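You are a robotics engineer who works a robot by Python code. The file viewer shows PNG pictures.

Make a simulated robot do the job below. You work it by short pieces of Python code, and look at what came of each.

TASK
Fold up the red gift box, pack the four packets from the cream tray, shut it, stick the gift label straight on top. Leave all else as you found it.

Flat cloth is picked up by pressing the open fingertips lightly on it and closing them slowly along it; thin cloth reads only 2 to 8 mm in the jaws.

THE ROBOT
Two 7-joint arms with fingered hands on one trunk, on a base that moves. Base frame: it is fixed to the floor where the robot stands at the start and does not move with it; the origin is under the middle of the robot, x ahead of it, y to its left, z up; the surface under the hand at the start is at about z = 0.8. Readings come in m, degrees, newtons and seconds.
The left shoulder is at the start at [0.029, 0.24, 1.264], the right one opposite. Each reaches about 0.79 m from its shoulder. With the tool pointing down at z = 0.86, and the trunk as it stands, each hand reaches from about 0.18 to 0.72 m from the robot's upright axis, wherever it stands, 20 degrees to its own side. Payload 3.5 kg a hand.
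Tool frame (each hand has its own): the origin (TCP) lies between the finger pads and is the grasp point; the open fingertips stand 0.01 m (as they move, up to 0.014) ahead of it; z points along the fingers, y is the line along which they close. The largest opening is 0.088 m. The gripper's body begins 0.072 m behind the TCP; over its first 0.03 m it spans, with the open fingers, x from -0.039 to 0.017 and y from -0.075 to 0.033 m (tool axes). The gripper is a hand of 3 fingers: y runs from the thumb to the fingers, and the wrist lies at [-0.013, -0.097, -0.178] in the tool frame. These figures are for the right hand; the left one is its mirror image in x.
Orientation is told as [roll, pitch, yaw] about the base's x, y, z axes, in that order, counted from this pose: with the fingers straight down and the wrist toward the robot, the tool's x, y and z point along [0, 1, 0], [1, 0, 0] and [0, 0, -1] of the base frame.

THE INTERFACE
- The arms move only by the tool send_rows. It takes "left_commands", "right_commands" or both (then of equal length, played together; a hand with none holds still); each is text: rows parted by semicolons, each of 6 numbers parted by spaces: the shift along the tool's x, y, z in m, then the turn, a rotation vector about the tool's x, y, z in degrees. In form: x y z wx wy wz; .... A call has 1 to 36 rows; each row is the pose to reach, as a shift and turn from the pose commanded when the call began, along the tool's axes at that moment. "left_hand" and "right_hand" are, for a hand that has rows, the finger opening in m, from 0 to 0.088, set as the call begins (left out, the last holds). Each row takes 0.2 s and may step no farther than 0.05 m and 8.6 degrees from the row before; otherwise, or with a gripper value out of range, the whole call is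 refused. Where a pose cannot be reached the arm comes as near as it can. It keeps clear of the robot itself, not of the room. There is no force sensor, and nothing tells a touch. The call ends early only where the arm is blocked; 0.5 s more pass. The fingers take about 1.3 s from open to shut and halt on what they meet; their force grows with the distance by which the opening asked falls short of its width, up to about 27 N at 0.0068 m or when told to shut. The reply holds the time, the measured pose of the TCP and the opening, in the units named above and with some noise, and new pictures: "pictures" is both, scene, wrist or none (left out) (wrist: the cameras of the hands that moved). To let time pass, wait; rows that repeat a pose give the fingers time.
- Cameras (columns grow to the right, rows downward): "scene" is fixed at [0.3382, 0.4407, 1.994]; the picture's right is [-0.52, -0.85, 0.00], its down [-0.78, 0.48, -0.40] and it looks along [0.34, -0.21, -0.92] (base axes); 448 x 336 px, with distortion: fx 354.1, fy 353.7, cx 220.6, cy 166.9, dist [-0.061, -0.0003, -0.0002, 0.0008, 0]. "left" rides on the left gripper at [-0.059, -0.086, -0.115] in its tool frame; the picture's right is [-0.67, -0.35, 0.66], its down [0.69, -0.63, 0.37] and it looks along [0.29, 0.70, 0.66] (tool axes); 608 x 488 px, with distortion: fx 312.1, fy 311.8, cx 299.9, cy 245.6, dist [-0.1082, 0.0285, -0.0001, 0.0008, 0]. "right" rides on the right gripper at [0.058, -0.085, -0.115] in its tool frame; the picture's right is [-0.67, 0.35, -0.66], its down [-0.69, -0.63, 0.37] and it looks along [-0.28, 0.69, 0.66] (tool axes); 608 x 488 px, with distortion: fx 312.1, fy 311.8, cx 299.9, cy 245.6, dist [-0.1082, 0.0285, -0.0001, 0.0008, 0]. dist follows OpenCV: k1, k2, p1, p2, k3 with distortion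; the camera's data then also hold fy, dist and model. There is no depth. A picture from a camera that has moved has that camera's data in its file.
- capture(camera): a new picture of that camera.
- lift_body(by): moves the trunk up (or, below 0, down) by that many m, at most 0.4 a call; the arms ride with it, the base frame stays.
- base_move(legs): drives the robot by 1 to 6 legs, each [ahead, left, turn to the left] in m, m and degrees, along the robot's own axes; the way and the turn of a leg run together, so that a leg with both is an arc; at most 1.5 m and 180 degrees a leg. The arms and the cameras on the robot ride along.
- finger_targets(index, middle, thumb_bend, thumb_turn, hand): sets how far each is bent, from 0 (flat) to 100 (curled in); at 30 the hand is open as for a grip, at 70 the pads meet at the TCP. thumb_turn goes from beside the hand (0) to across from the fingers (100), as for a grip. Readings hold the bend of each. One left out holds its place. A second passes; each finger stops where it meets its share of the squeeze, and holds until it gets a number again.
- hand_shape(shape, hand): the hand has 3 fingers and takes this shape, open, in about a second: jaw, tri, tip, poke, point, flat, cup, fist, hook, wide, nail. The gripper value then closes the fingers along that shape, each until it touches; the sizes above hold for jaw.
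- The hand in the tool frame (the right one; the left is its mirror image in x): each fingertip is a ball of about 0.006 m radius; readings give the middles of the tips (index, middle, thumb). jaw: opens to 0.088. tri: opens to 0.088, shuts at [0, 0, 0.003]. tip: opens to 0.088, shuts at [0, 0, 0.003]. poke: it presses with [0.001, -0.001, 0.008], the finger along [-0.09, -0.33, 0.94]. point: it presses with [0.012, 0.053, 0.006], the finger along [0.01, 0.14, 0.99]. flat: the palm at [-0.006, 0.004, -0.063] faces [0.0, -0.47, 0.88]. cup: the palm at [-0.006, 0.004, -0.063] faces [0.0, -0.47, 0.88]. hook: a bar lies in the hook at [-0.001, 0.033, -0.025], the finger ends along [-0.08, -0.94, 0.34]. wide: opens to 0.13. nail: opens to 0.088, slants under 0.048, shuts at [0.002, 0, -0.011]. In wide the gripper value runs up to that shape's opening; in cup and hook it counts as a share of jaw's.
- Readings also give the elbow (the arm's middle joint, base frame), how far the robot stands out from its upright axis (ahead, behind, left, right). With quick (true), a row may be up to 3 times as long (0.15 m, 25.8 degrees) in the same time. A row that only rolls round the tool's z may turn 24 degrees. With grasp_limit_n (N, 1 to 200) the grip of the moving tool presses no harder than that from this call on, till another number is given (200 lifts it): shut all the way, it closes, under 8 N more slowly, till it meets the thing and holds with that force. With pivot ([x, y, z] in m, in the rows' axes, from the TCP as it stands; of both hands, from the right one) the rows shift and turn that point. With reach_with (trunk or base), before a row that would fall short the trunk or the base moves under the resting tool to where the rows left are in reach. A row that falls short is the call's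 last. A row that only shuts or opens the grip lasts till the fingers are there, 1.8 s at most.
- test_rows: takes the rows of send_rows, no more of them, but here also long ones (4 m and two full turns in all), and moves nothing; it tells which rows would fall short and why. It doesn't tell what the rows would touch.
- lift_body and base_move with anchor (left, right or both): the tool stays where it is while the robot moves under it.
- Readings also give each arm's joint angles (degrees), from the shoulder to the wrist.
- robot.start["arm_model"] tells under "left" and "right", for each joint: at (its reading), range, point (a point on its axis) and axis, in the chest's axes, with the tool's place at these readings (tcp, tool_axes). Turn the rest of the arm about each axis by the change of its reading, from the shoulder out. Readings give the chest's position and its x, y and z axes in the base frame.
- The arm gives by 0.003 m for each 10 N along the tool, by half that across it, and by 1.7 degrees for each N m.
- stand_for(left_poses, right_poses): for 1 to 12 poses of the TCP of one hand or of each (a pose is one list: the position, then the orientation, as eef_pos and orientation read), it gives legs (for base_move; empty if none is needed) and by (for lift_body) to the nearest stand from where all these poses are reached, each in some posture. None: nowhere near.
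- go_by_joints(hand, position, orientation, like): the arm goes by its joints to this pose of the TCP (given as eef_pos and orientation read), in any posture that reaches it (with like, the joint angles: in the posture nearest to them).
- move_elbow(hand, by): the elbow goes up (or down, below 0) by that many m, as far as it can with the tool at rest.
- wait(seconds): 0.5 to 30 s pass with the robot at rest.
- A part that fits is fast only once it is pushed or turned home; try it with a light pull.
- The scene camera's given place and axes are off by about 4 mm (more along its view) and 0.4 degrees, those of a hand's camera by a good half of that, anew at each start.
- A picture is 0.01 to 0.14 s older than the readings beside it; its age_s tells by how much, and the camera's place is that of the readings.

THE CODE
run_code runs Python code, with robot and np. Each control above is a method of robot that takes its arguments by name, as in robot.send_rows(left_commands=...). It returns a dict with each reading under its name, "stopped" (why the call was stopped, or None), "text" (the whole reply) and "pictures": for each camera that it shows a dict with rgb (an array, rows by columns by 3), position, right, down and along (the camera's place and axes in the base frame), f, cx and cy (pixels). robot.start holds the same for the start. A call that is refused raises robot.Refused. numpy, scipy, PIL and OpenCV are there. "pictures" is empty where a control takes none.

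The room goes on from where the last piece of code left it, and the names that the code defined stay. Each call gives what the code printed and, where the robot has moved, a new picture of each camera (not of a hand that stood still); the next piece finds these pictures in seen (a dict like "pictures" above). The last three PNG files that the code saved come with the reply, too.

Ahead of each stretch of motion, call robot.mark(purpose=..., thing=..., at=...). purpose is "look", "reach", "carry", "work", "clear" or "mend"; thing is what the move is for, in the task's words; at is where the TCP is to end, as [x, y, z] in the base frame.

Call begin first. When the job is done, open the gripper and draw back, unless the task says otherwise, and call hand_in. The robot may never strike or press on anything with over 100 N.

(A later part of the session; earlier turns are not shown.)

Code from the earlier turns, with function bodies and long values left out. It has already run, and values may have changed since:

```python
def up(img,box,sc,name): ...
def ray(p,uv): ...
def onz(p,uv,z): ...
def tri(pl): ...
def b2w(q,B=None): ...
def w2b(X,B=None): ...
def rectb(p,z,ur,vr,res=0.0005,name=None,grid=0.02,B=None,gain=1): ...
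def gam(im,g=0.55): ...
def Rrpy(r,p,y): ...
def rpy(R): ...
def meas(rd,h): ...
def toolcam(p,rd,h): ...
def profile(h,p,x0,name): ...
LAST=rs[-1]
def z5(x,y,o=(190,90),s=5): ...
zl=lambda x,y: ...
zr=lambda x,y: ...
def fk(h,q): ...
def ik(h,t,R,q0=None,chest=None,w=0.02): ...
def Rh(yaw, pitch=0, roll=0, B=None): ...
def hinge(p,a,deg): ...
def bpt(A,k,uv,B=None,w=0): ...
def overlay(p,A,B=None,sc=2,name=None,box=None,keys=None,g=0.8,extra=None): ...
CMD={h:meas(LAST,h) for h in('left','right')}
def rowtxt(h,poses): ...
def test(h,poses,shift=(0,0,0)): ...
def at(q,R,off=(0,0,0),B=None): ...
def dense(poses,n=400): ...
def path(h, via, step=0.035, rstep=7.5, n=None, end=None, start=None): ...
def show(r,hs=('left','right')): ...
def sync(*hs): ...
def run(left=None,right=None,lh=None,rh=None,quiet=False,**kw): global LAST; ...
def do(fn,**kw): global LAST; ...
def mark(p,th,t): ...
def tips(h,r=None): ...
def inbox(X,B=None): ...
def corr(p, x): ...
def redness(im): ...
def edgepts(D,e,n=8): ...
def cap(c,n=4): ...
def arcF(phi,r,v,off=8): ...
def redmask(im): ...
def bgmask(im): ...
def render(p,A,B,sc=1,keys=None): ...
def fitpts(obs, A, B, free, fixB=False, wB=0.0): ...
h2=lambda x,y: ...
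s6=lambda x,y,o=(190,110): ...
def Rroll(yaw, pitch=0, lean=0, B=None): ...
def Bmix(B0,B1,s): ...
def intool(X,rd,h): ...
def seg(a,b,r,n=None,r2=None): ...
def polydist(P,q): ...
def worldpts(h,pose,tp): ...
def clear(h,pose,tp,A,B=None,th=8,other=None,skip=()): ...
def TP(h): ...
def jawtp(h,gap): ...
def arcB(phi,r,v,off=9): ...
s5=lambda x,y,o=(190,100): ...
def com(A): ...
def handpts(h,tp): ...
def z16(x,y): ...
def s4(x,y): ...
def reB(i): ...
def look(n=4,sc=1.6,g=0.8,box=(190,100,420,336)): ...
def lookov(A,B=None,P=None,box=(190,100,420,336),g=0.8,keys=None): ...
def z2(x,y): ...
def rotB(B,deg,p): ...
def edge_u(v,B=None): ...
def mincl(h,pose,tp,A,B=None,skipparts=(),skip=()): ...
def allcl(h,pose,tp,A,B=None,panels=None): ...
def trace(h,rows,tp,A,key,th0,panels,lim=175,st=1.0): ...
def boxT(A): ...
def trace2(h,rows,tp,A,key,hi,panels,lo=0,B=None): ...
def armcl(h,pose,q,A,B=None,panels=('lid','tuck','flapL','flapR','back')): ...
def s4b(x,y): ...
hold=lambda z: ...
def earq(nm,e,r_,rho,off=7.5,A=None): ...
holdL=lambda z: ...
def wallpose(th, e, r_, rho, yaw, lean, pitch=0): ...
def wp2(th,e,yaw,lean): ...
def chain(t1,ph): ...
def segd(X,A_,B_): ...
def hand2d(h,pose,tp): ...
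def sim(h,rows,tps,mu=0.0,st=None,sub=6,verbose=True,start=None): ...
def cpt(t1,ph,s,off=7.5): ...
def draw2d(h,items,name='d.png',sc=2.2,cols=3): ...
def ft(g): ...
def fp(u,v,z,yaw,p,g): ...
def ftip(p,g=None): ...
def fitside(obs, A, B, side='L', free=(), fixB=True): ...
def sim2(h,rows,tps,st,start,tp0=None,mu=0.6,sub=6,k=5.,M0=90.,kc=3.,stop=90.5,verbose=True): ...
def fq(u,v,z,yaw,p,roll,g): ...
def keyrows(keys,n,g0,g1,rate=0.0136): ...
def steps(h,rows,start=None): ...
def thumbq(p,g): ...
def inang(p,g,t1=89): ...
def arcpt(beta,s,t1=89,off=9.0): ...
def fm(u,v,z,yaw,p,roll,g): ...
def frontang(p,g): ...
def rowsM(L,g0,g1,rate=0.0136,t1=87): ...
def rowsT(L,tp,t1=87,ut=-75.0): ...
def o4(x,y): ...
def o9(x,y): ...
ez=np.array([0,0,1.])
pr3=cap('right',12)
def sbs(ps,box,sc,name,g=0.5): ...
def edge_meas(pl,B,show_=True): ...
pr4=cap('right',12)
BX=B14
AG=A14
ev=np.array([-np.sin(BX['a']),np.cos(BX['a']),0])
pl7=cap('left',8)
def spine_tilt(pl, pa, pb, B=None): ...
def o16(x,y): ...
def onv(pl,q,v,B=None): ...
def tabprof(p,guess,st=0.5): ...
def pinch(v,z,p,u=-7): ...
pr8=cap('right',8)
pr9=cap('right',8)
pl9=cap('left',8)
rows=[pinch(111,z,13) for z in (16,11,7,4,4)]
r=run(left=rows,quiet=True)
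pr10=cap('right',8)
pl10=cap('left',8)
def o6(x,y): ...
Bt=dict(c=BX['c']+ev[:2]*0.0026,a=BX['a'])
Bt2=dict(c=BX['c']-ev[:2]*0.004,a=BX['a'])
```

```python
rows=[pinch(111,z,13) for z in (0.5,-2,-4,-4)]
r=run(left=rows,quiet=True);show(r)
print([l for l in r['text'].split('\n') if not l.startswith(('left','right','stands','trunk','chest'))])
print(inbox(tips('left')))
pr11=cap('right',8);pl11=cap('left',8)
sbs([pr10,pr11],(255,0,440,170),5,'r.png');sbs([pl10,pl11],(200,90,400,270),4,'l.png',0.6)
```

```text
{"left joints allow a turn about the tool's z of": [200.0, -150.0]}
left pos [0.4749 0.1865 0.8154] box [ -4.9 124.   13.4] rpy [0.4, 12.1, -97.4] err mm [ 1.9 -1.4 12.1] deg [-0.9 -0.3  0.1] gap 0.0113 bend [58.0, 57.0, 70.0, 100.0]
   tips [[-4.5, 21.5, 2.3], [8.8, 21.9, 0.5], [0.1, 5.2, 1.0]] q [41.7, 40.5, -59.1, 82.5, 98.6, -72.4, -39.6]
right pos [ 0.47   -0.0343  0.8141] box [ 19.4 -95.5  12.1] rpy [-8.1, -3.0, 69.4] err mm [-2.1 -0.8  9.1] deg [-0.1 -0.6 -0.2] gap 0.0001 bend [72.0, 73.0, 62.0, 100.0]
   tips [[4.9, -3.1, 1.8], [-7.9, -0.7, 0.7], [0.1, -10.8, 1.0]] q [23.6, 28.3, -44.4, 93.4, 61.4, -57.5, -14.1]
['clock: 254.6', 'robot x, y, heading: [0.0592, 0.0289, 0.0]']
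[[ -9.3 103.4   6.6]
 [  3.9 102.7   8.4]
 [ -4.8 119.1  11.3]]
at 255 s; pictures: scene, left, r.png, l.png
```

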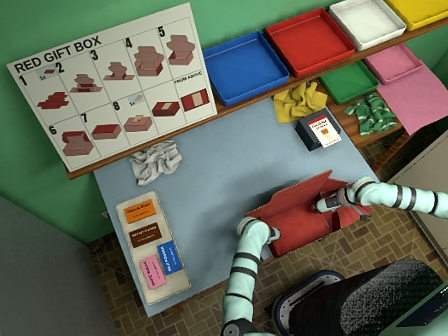

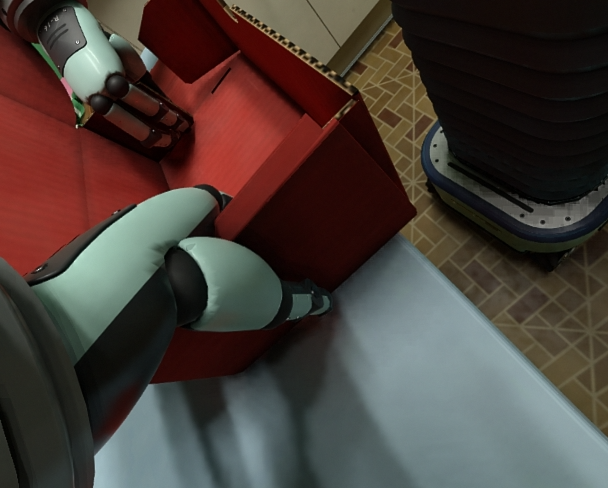

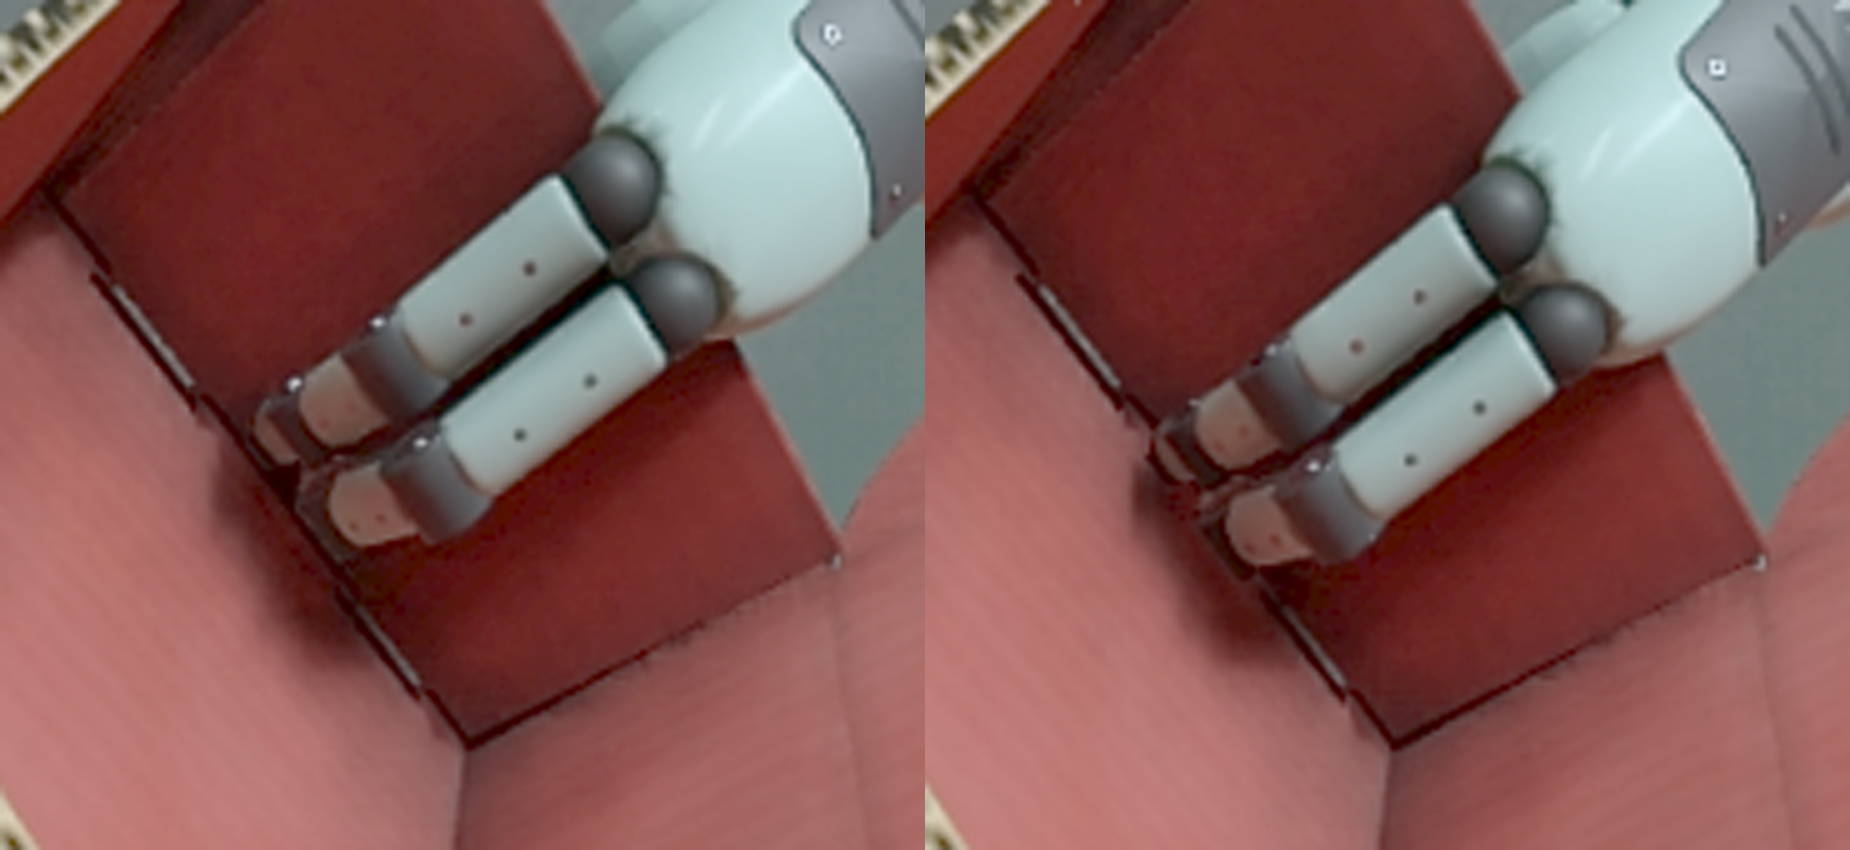

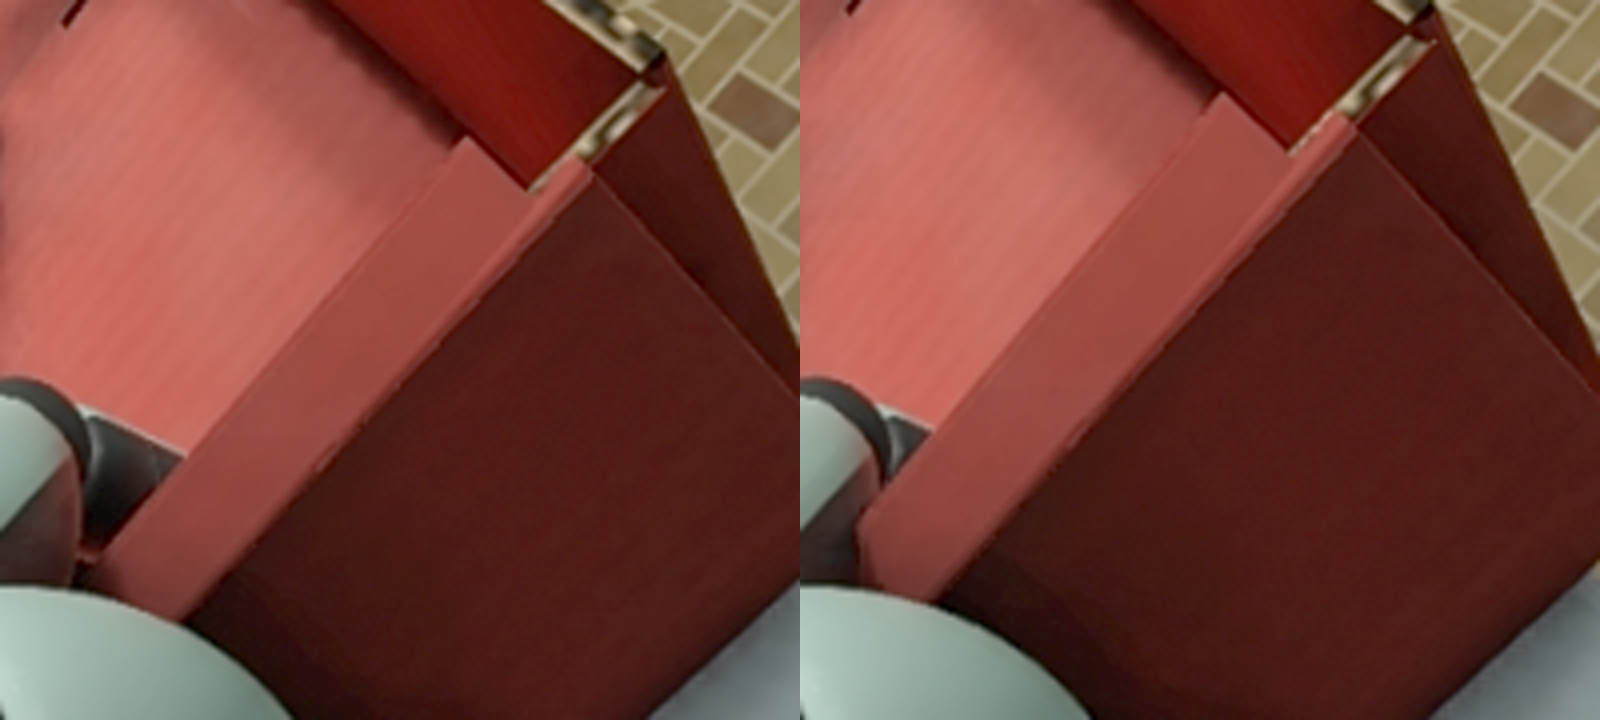

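```python
tr,Rr=CMD['right']
ps0=cap('scene',6);pl_0=pl11
mark('clear','right back ear of the red gift box',tr+ez*0.006)
r=run(right=[(tr+ez*0.003,Rr),(tr+ez*0.006,Rr)],rh=0.010,quiet=True);show(r)
P=lookov(AG,Bt)
sbs([pl_0,P['left']],(0,0,300,250),3,'l.png',0.6)
```

```text
{"right joints allow a turn about the tool's z of": [70.0, -280.0]}
left pos [0.4751 0.1863 0.8153] box [ -4.7 123.8  13.3] rpy [0.4, 12.1, -97.5] err mm [ 2.1 -1.6 12. ] deg [-0.9 -0.3 -0. ] gap 0.0113 bend [58.0, 57.0, 70.0, 100.0]
   tips [[-4.5, 21.5, 2.3], [8.8, 21.9, 0.5], [0.6, 4.2, 0.8]] q [41.7, 40.5, -59.1, 82.6, 98.7, -72.4, -39.6]
right pos [ 0.4697 -0.0344  0.8136] box [ 19.1 -95.7  11.6] rpy [-7.7, -2.8, 69.5] err mm [-2.4 -0.9  2.6] deg [-0.1 -0.2 -0.1] gap 0.0121 bend [71.0, 71.0, 60.0, 100.0]
   tips [[5.6, 4.1, 1.8], [-8.0, 3.0, 0.9], [0.2, -17.4, 1.3]] q [23.6, 28.3, -44.5, 93.4, 61.7, -57.7, -13.9]
at 256 s; pictures: scene, right, s.png, r.png, l.png
```

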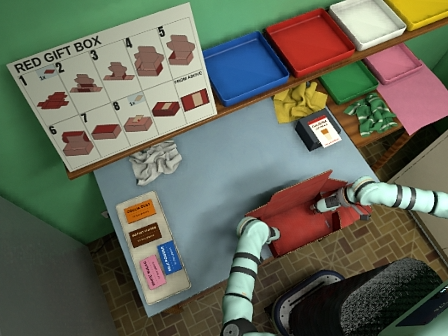

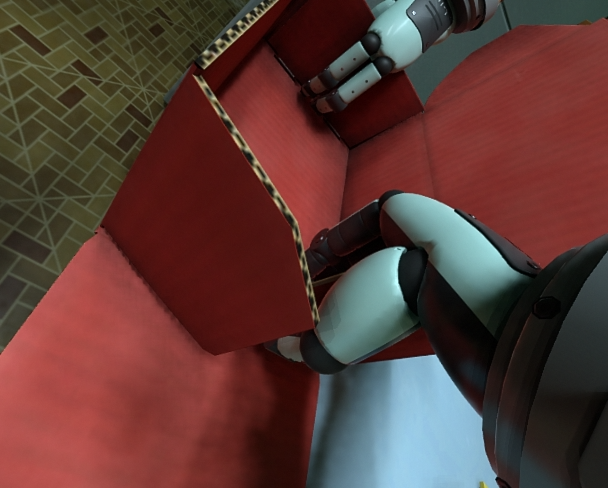

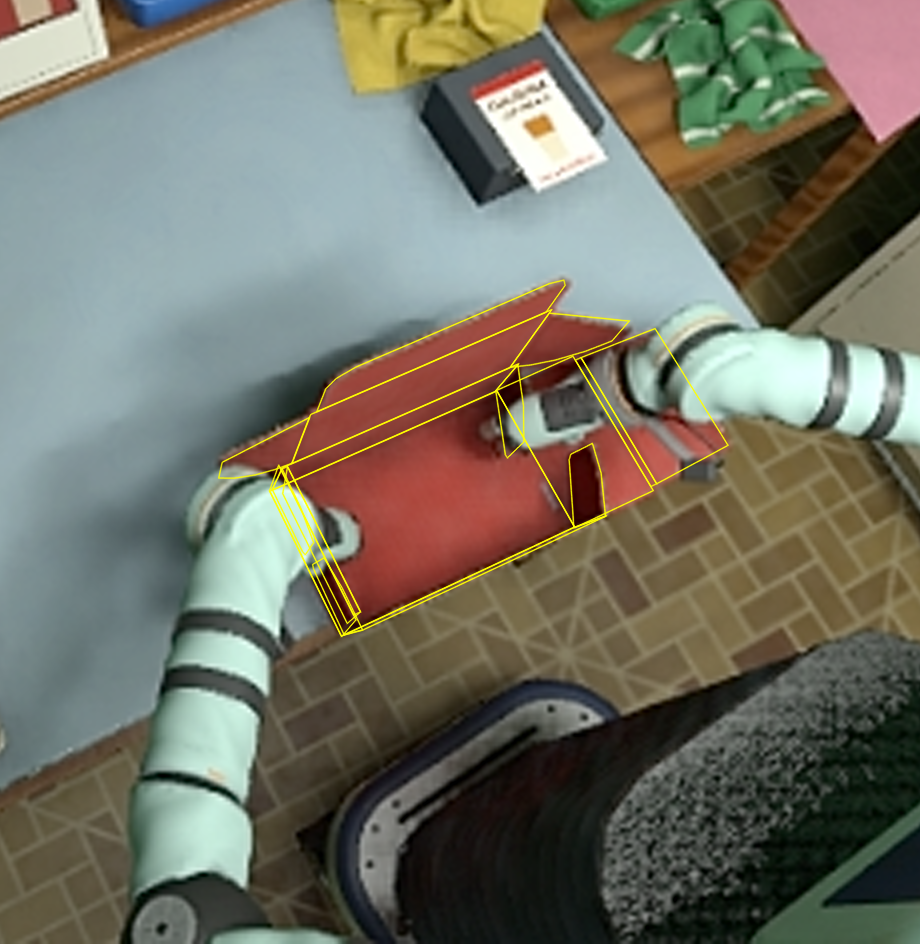

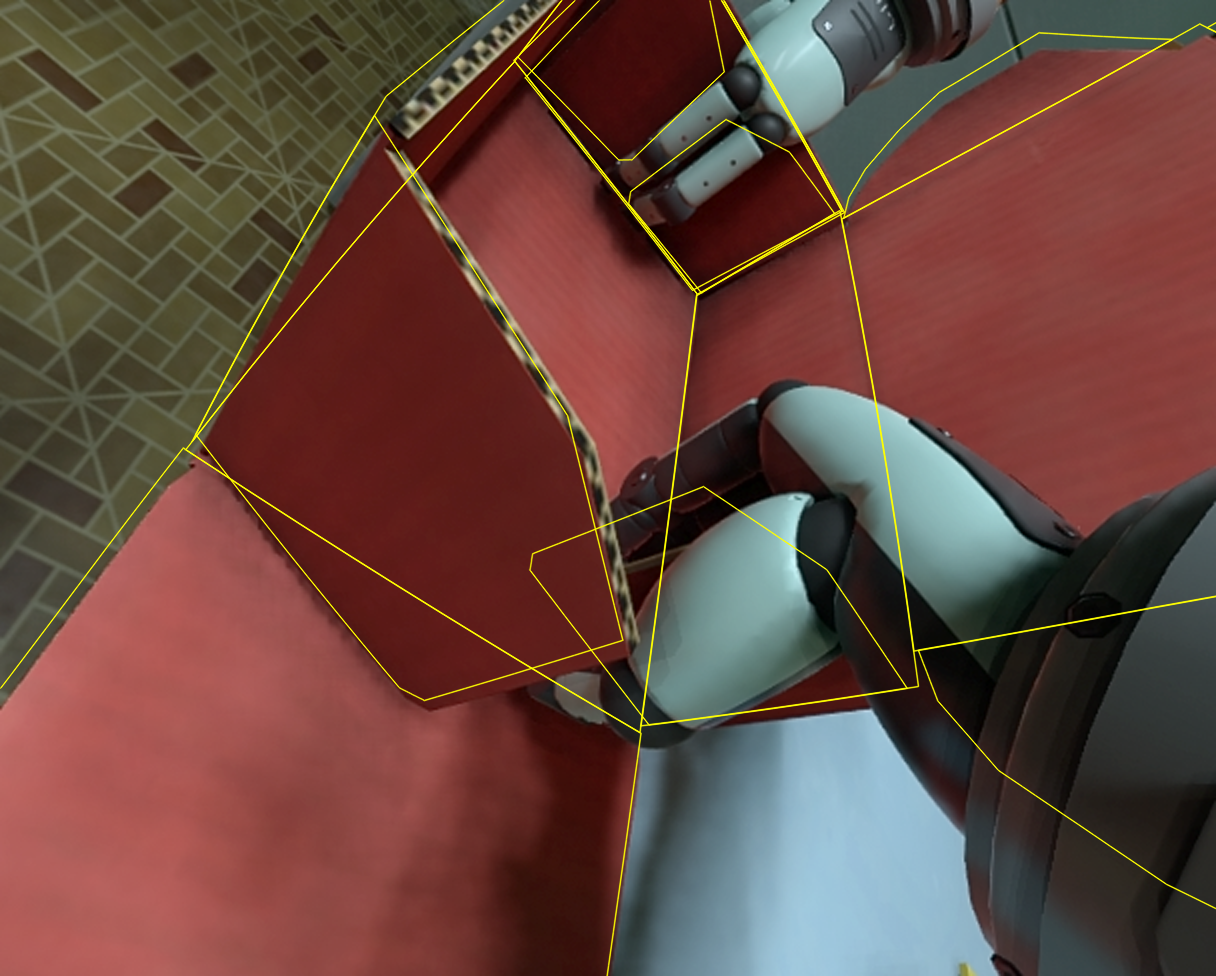

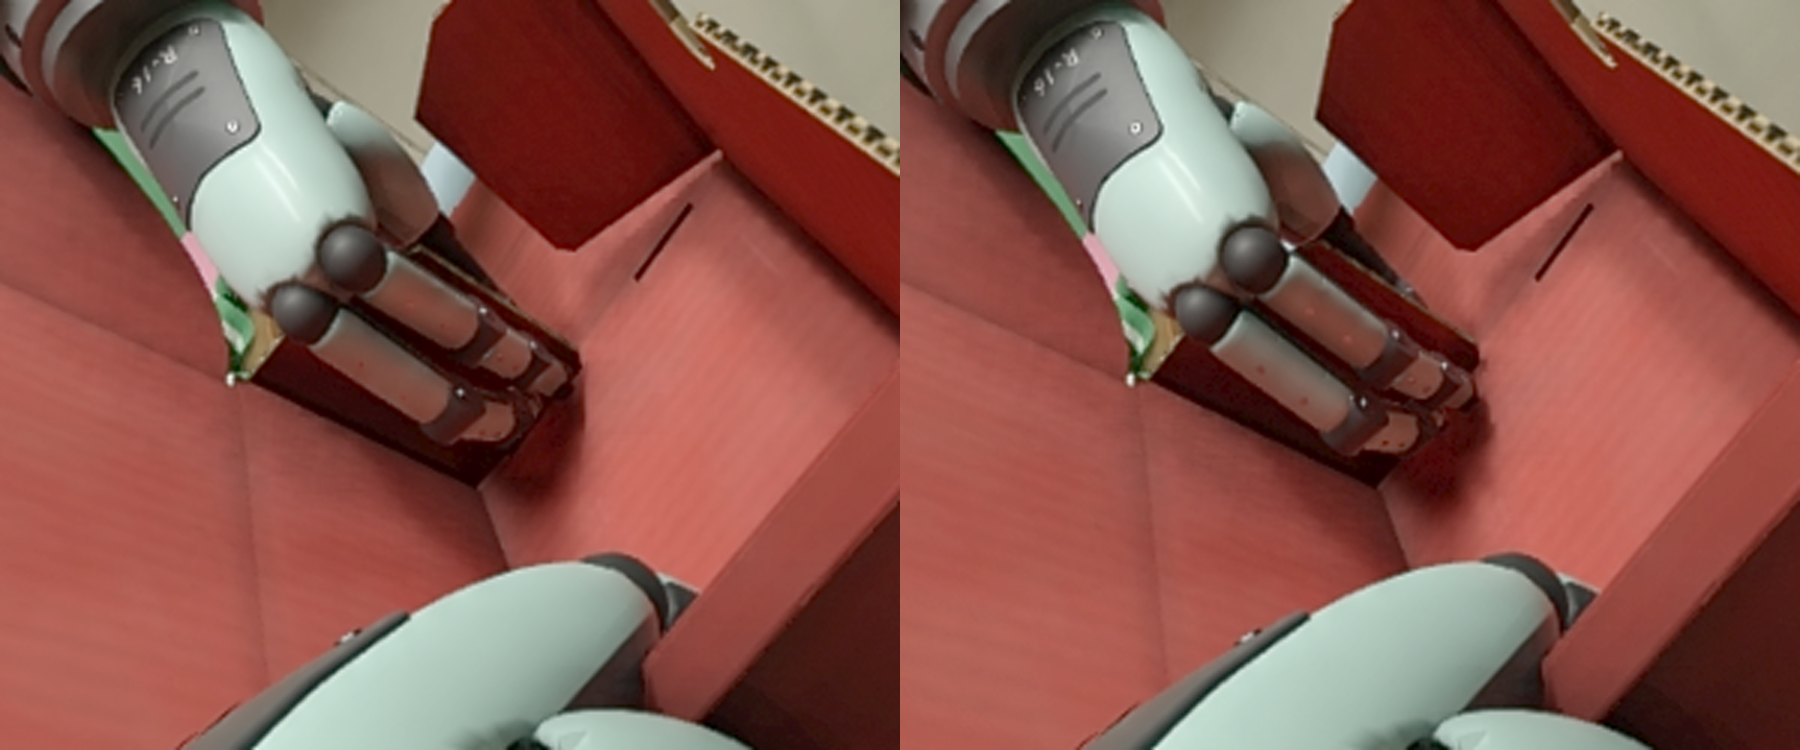

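```python
lookov(AG,Bt,P=P)
obs=[(P['right'],z2(190,466),'base',(-68,-112.5)),(P['right'],z2(640,745),'base',(67.5,-111.5)),(P['right'],z2(398,128),'front',(-146,-110.5)),(P['right'],z2(847,220),'back',(146,104)),
(P['right'],z2(430,711),'efR',(-72,-171.5)),(P['right'],z2(634,645),'efR',(-127,-173)),(P['right'],z2(592,445),'efR',(-141,-146)),
(P['left'],np.array([(1620-900)/3,152/3]),'base',(-67,-111)),(P['left'],np.array([(1378-900)/3,485/3]),'base',(66.2,-109)),(P['left'],np.array([(1470-900)/3,250/3]),'efR',(-72,-171.5)),(P['left'],np.array([(1316-900)/3,118/3]),'efR',(-127,-173)),(P['left'],np.array([415,213.]),'base',(-68,113.7))]
A15,B15=fitpts(obs,AG,Bt,['front','efR'])
print(inbox(tips('left'),B15),inbox(tips('right'),B15))
```

```text
c [0.4647 0.0627] yaw -8.18 {'front': 84.5, 'efR': 67.5} res [2.6 1.3 0.7 2.3 3.9 1.2 1.7 0.8 3.3 2.7 3.6 2.2]
[[-11.5 103.3   6.5]
 [  1.8 102.6   8.3]
 [ -6.6 119.9  11.6]] [[  14.5  -90.1    9.3]
 [  27.3  -94.2   11.9]
 [  15.  -112.3    9.4]]
at 256 s; pictures: s.png, l.png, r.png
```

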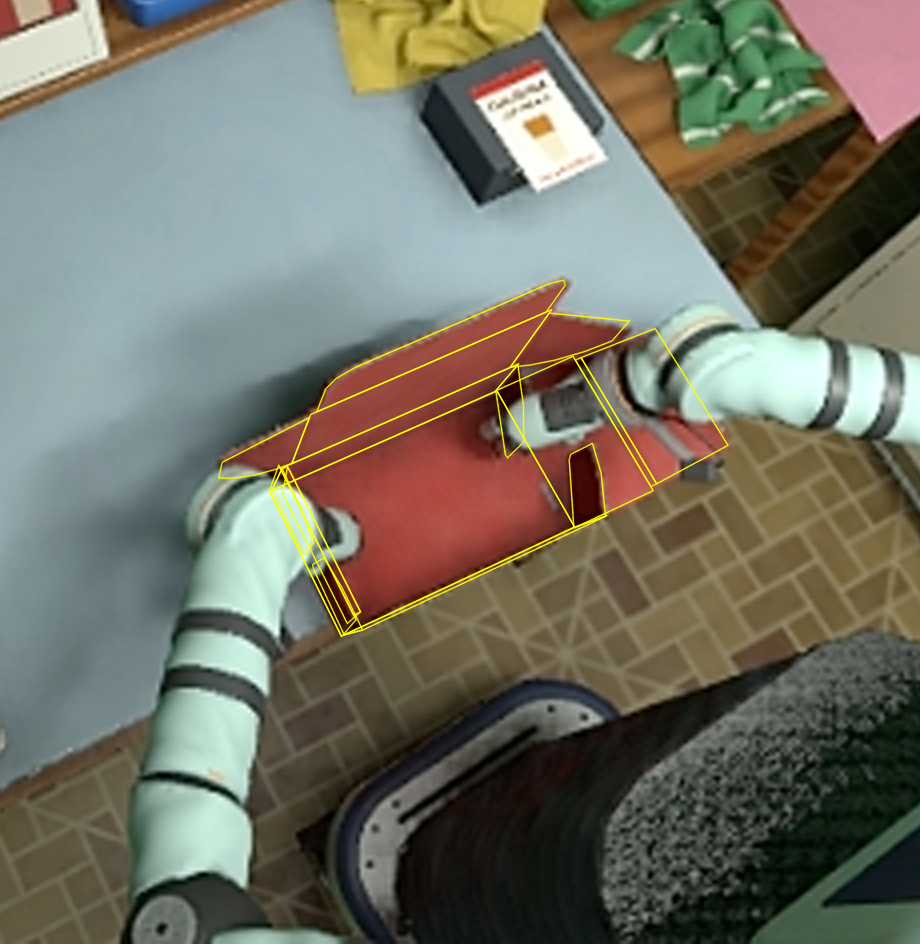

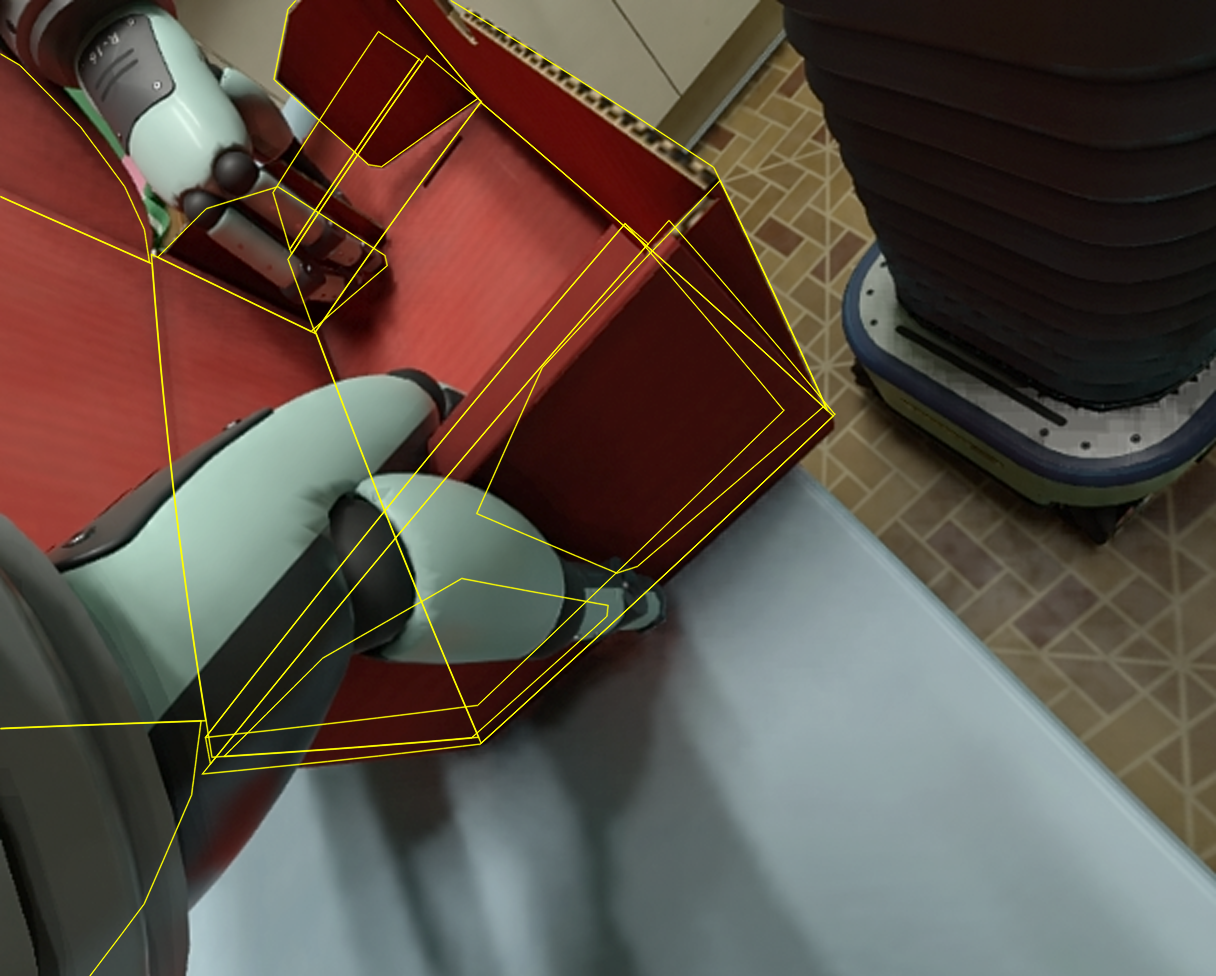

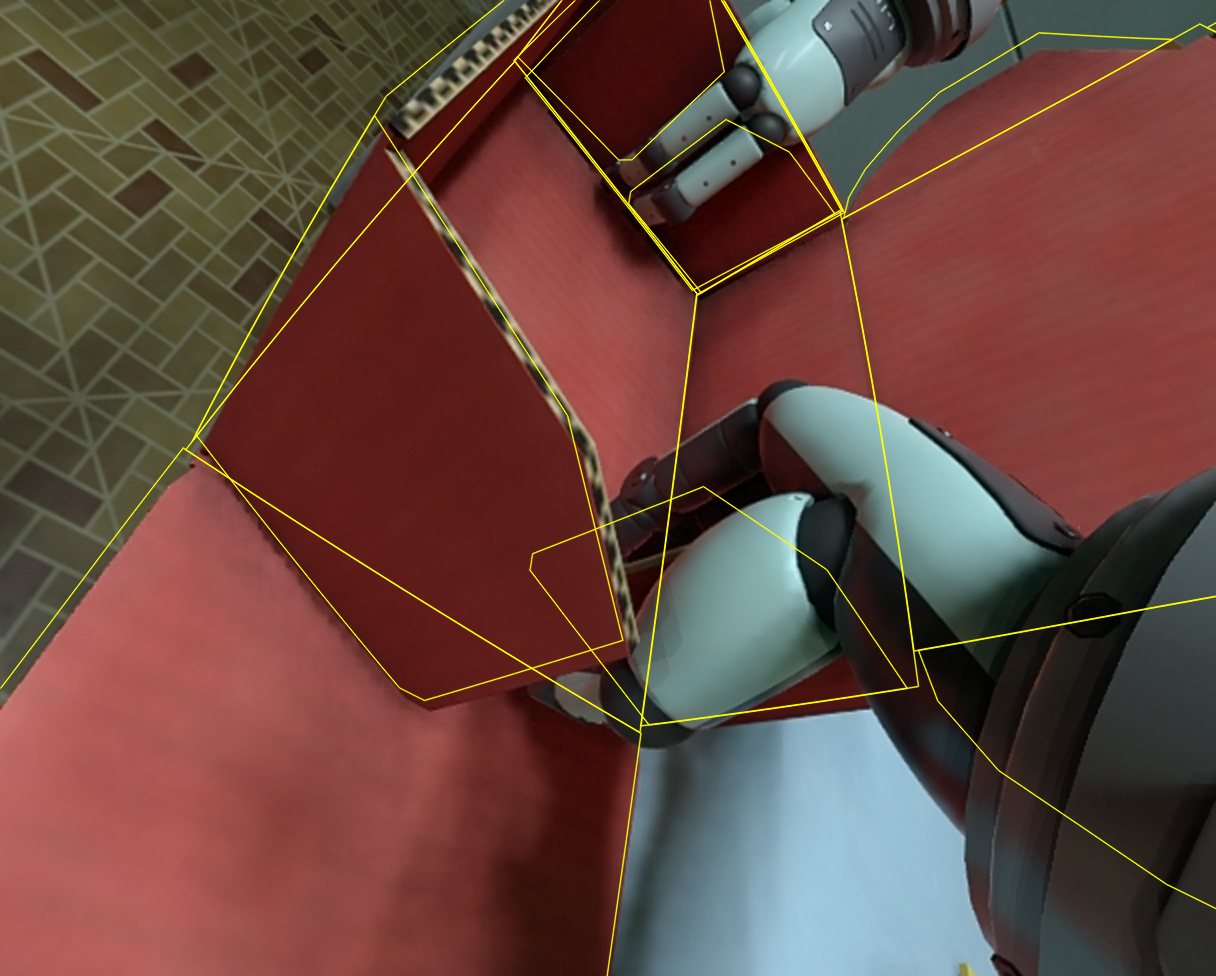

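```python
BX=B15;AG=dict(A15,ebR=106,outL=90,spL=60,inL=120);ev=np.array([-np.sin(BX['a']),np.cos(BX['a']),0]);eu=np.array([np.cos(BX['a']),np.sin(BX['a']),0])
def earp(e,fr,dz=0,r_=26,rho=44,yaw=None):
    q=earq('efR',e,r_,rho,0,dict(AG,front=fr));return at((q[0],q[1],q[2]+3+dz),Rh(yaw or e,0))
print(inbox(earp(67.5,84.5)[0]))
via=[at((18,-108,22),Rroll(77,0,-6)),at((12,-119,33),Rroll(77,0,-4)),at((-8,-124,36),Rroll(74,0,-1)),earp(67.5,84.5,yaw=70)]
q1=path('right',via,0.012,5,end=0.008)
gs=[min(0.05,0.010+0.0136*(i+1)) for i in range(len(q1))]
for p,g in zip(q1,gs): print(inbox(p[0]).round(),clear('right',p,jawtp('right',g),AG,th=4))
print(test('right',q1))
```

```text
[ -29.5 -127.3   32.8]
[  20. -103.   17.] [(-7, 'wrist', 'flapR', (205, -165, -1))]
[  17. -111.   25.] [(-5, 'wrist', 'flapR', (221, -163, 1)), (4, 'index', 'ebR', (91, -164, 10))]
[  13. -118.   32.] [(-7, 'wrist', 'flapR', (228, -170, -1)), (2, 'index', 'ebR', (99, -166, 9)), (3, 'middle', 'ebR', (99, -152, 9))]
[   3. -122.   35.] [(-4, 'index', 'ebR', (102, -175, 2)), (-4, 'middle', 'ebR', (102, -161, 3)), (1, 'wrist', 'flapR', (229, -177, 4))]
[  -9. -124.   36.] [(-7, 'middle', 'ebR', (107, -170, 0)), (3, 'index', 'ebR', (103, -184, -3))]
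[ -20. -126.   35.] [(-3, 'middle', 'ebR', (115, -179, -1))]
[ -30. -127.   33.] [(4, 'middle', 'ebR', (126, -185, 2))]
['every row is in reach']
at 256 s; pictures: scene
```

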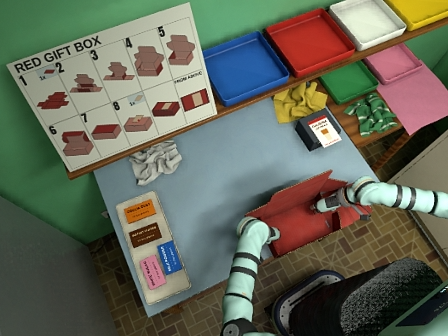

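```python
via=[at((17,-105,21),Rroll(77,0,-7)),at((11,-112,32),Rroll(77,0,-7)),at((-10,-116,36),Rroll(74,0,-3)),earp(67.5,84.5,yaw=70)]
q1=path('right',via,0.012,5,end=0.008)
gs=[min(0.058,0.010+0.0136*(i+1)) for i in range(len(q1))]
bad=0
for p,g in zip(q1,gs):
    c=[x for x in clear('right',p,jawtp('right',g),AG,th=4) if x[2]!='flapR'];print(inbox(p[0]).round(),c);bad+=any(x[0]<0 for x in c)
if not bad:
    mark('reach','right front ear of the red gift box',q1[-1][0])
    r=run(right=q1,rh=0.058,quiet=True);show(r)
    P=lookov(AG)
```

```text
[  19. -102.   17.] []
[  15. -108.   25.] []
[   9. -112.   33.] [(4, 'thumb', 'efR', (-130, -189, -3))]
[  -2. -114.   35.] [(0, 'thumb', 'efR', (-134, -181, -9))]
[ -12. -117.   36.] [(1, 'middle', 'ebR', (103, -175, 7)), (3, 'thumb', 'efR', (-135, -172, -15))]
[ -22. -122.   35.] [(1, 'middle', 'ebR', (102, -182, -1))]
[ -30. -127.   33.] []
{"right joints allow a turn about the tool's z of": [80.0, -250.0]}
left pos [0.4751 0.1863 0.8152] box [ -7.3 123.8  13.2] rpy [0.3, 12.1, -97.5] err mm [ 2.1 -1.6 11.9] deg [-0.9 -0.2  0. ] gap 0.0112 bend [58.0, 57.0, 70.0, 100.0]
   tips [[-4.5, 21.5, 2.3], [8.8, 21.9, 0.5], [0.6, 4.2, 0.8]] q [41.7, 40.6, -59.1, 82.7, 98.7, -72.5, -39.5]
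right pos [ 0.417  -0.0588  0.8357] box [ -29.9 -127.    33.7] rpy [-0.6, -0.3, 61.8] err mm [-0.4  0.3  0.9] deg [-0.  -0.7 -0. ] gap 0.0594 bend [44.0, 44.0, 42.0, 99.0]
   tips [[5.1, 35.1, 2.4], [-9.0, 34.9, 4.1], [0.6, -35.4, 2.3]] q [16.8, 33.9, -41.6, 107.8, 61.9, -67.6, 3.5]
at 258 s; pictures: scene, right, s.png, l.png, r.png
```

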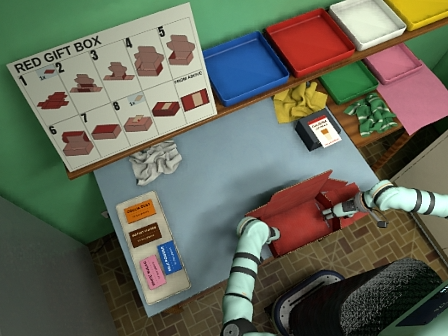

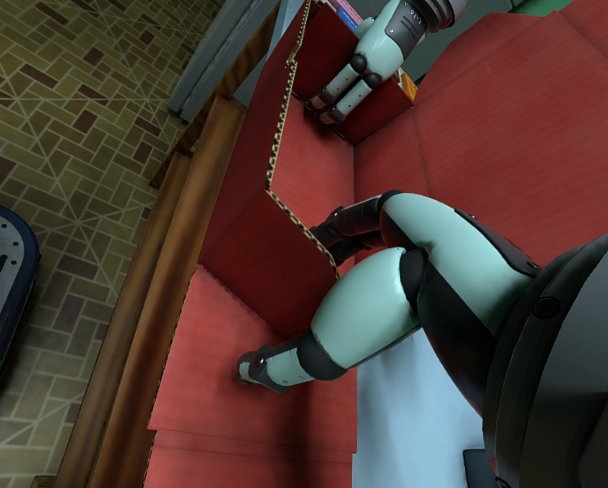

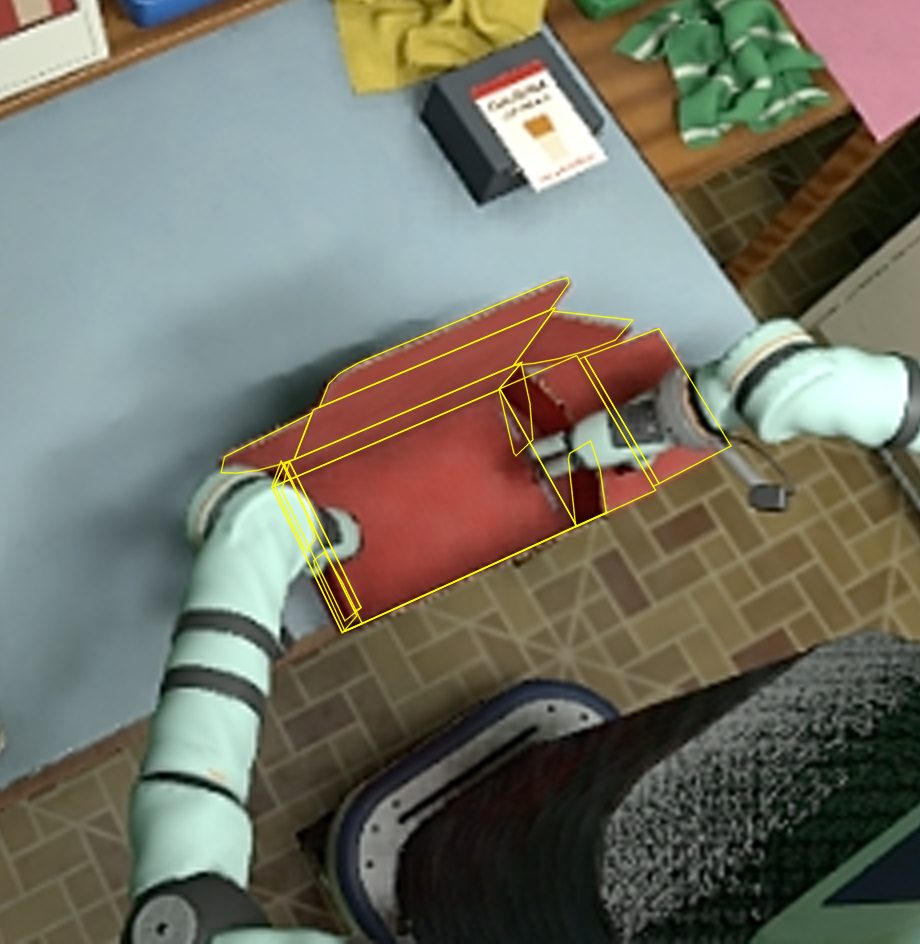

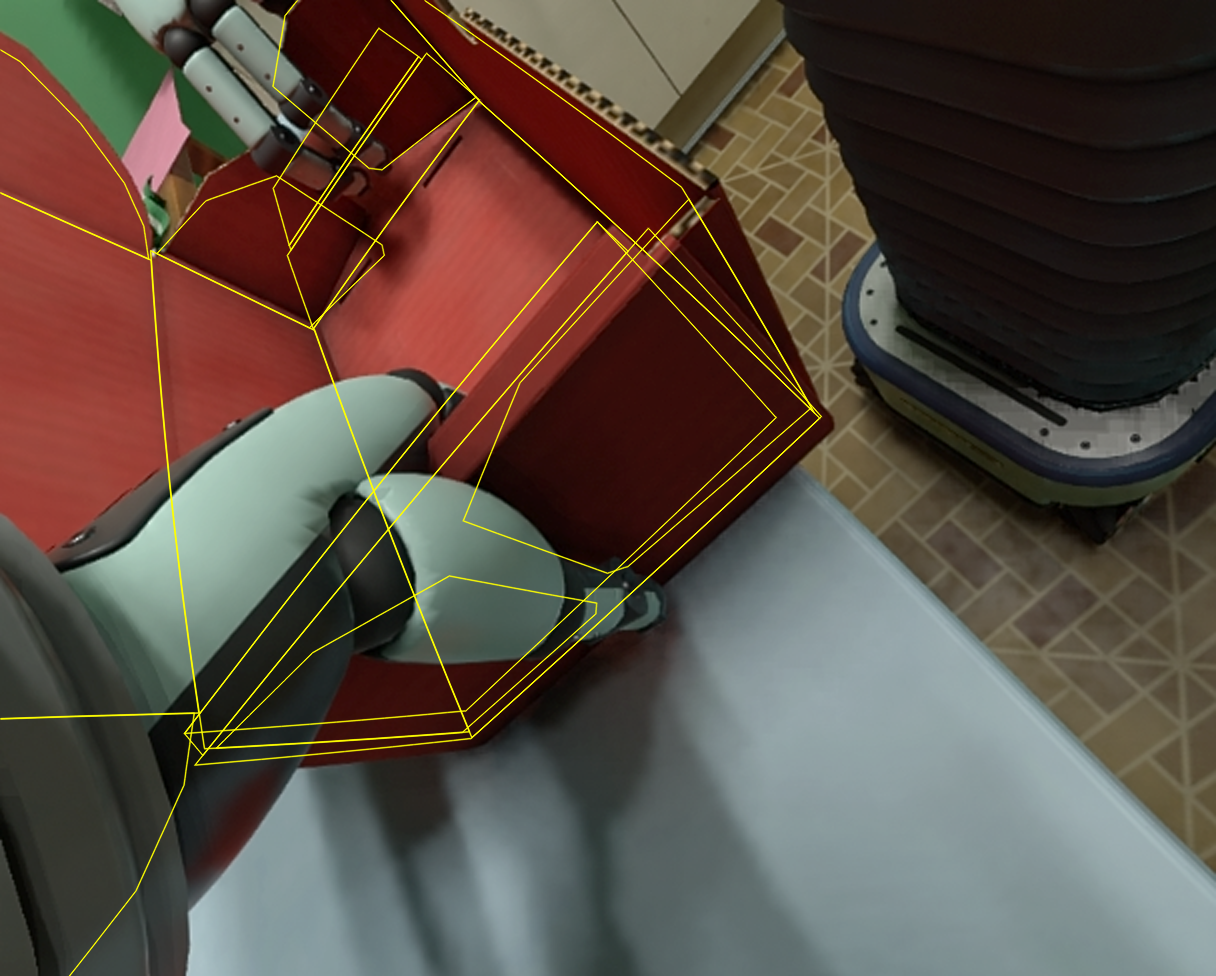

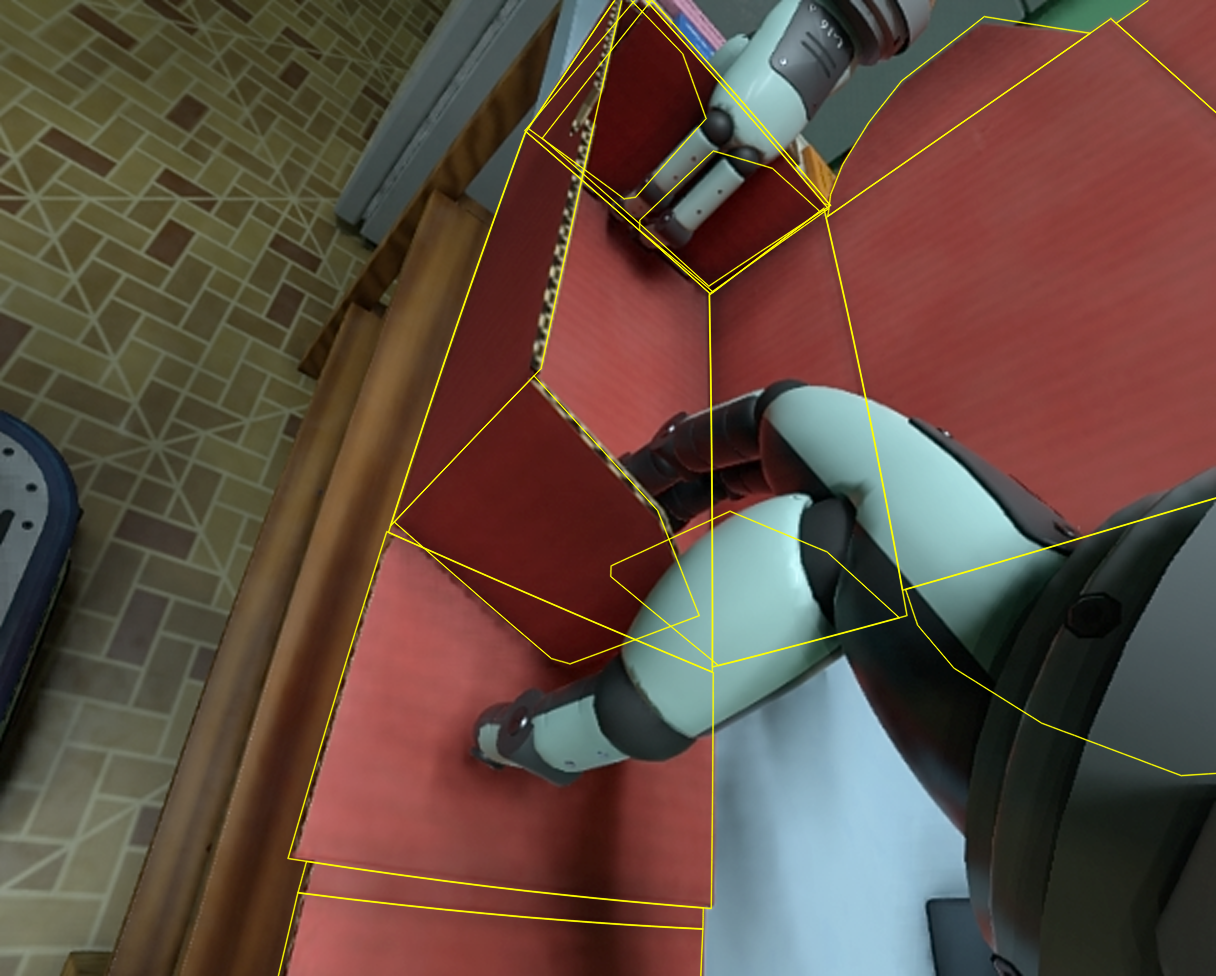

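```python
p0=CMD['right']
r=run(right=[p0],rh=0.0,quiet=True);show(r,['right'])
if r['right_finger_gap']<0.006:
    rows=[earp(69,87,-1,yaw=70),earp(70,90,-4,yaw=70),earp(71,92,-8,yaw=71),earp(71,92,-9,yaw=71)]
    mark('work','front wall of the red gift box',rows[-1][0])
    r=run(right=rows,quiet=True);show(r)
pr12=cap('right',8);pl12=cap('left',8)
sbs([pl11,pl12],(200,0,430,270),3,'l.png',0.6);up(gam(pr12['rgb'],0.5),(270,30,430,170),7,'r.png')
```

```text
{"right joints allow a turn about the tool's z of": [80.0, -250.0]}
right pos [ 0.4174 -0.0587  0.8352] box [ -29.5 -126.9   33.2] rpy [-0.6, -0.3, 61.8] err mm [0.  0.4 0.4] deg [-0.  -0.7 -0. ] gap 0.0 bend [71.0, 71.0, 69.0, 100.0]
   tips [[5.0, 1.6, 2.8], [-6.8, 1.4, 3.5], [1.2, -8.2, 1.5]] q [16.9, 33.8, -41.6, 107.6, 61.9, -67.5, 3.3]
{"right joints allow a turn about the tool's z of": [80.0, -250.0]}
left pos [0.4745 0.1865 0.8153] box [ -7.9 124.   13.3] rpy [0.5, 12.1, -97.3] err mm [ 1.5 -1.4 12. ] deg [-1.  -0.4  0.2] gap 0.0112 bend [58.0, 57.0, 70.0, 100.0]
   tips [[-4.4, 21.0, 1.9], [8.8, 21.9, 0.5], [0.6, 4.2, 0.8]] q [41.8, 40.3, -59.1, 82.2, 98.6, -72.3, -39.7]
right pos [ 0.4195 -0.054   0.8334] box [ -28.1 -121.9   31.4] rpy [-0.5, -0.5, 62.8] err mm [-2.7  3.3 12.9] deg [ 0.2 -0.7 -0. ] gap 0.0 bend [71.0, 72.0, 67.0, 100.0]
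   tips [[5.1, -0.3, 2.2], [-9.3, -0.4, 1.8], [-0.3, -8.7, 1.7]] q [18.1, 33.3, -42.2, 105.5, 63.2, -66.5, 1.3]
at 262 s; pictures: scene, right, l.png, r.png
```

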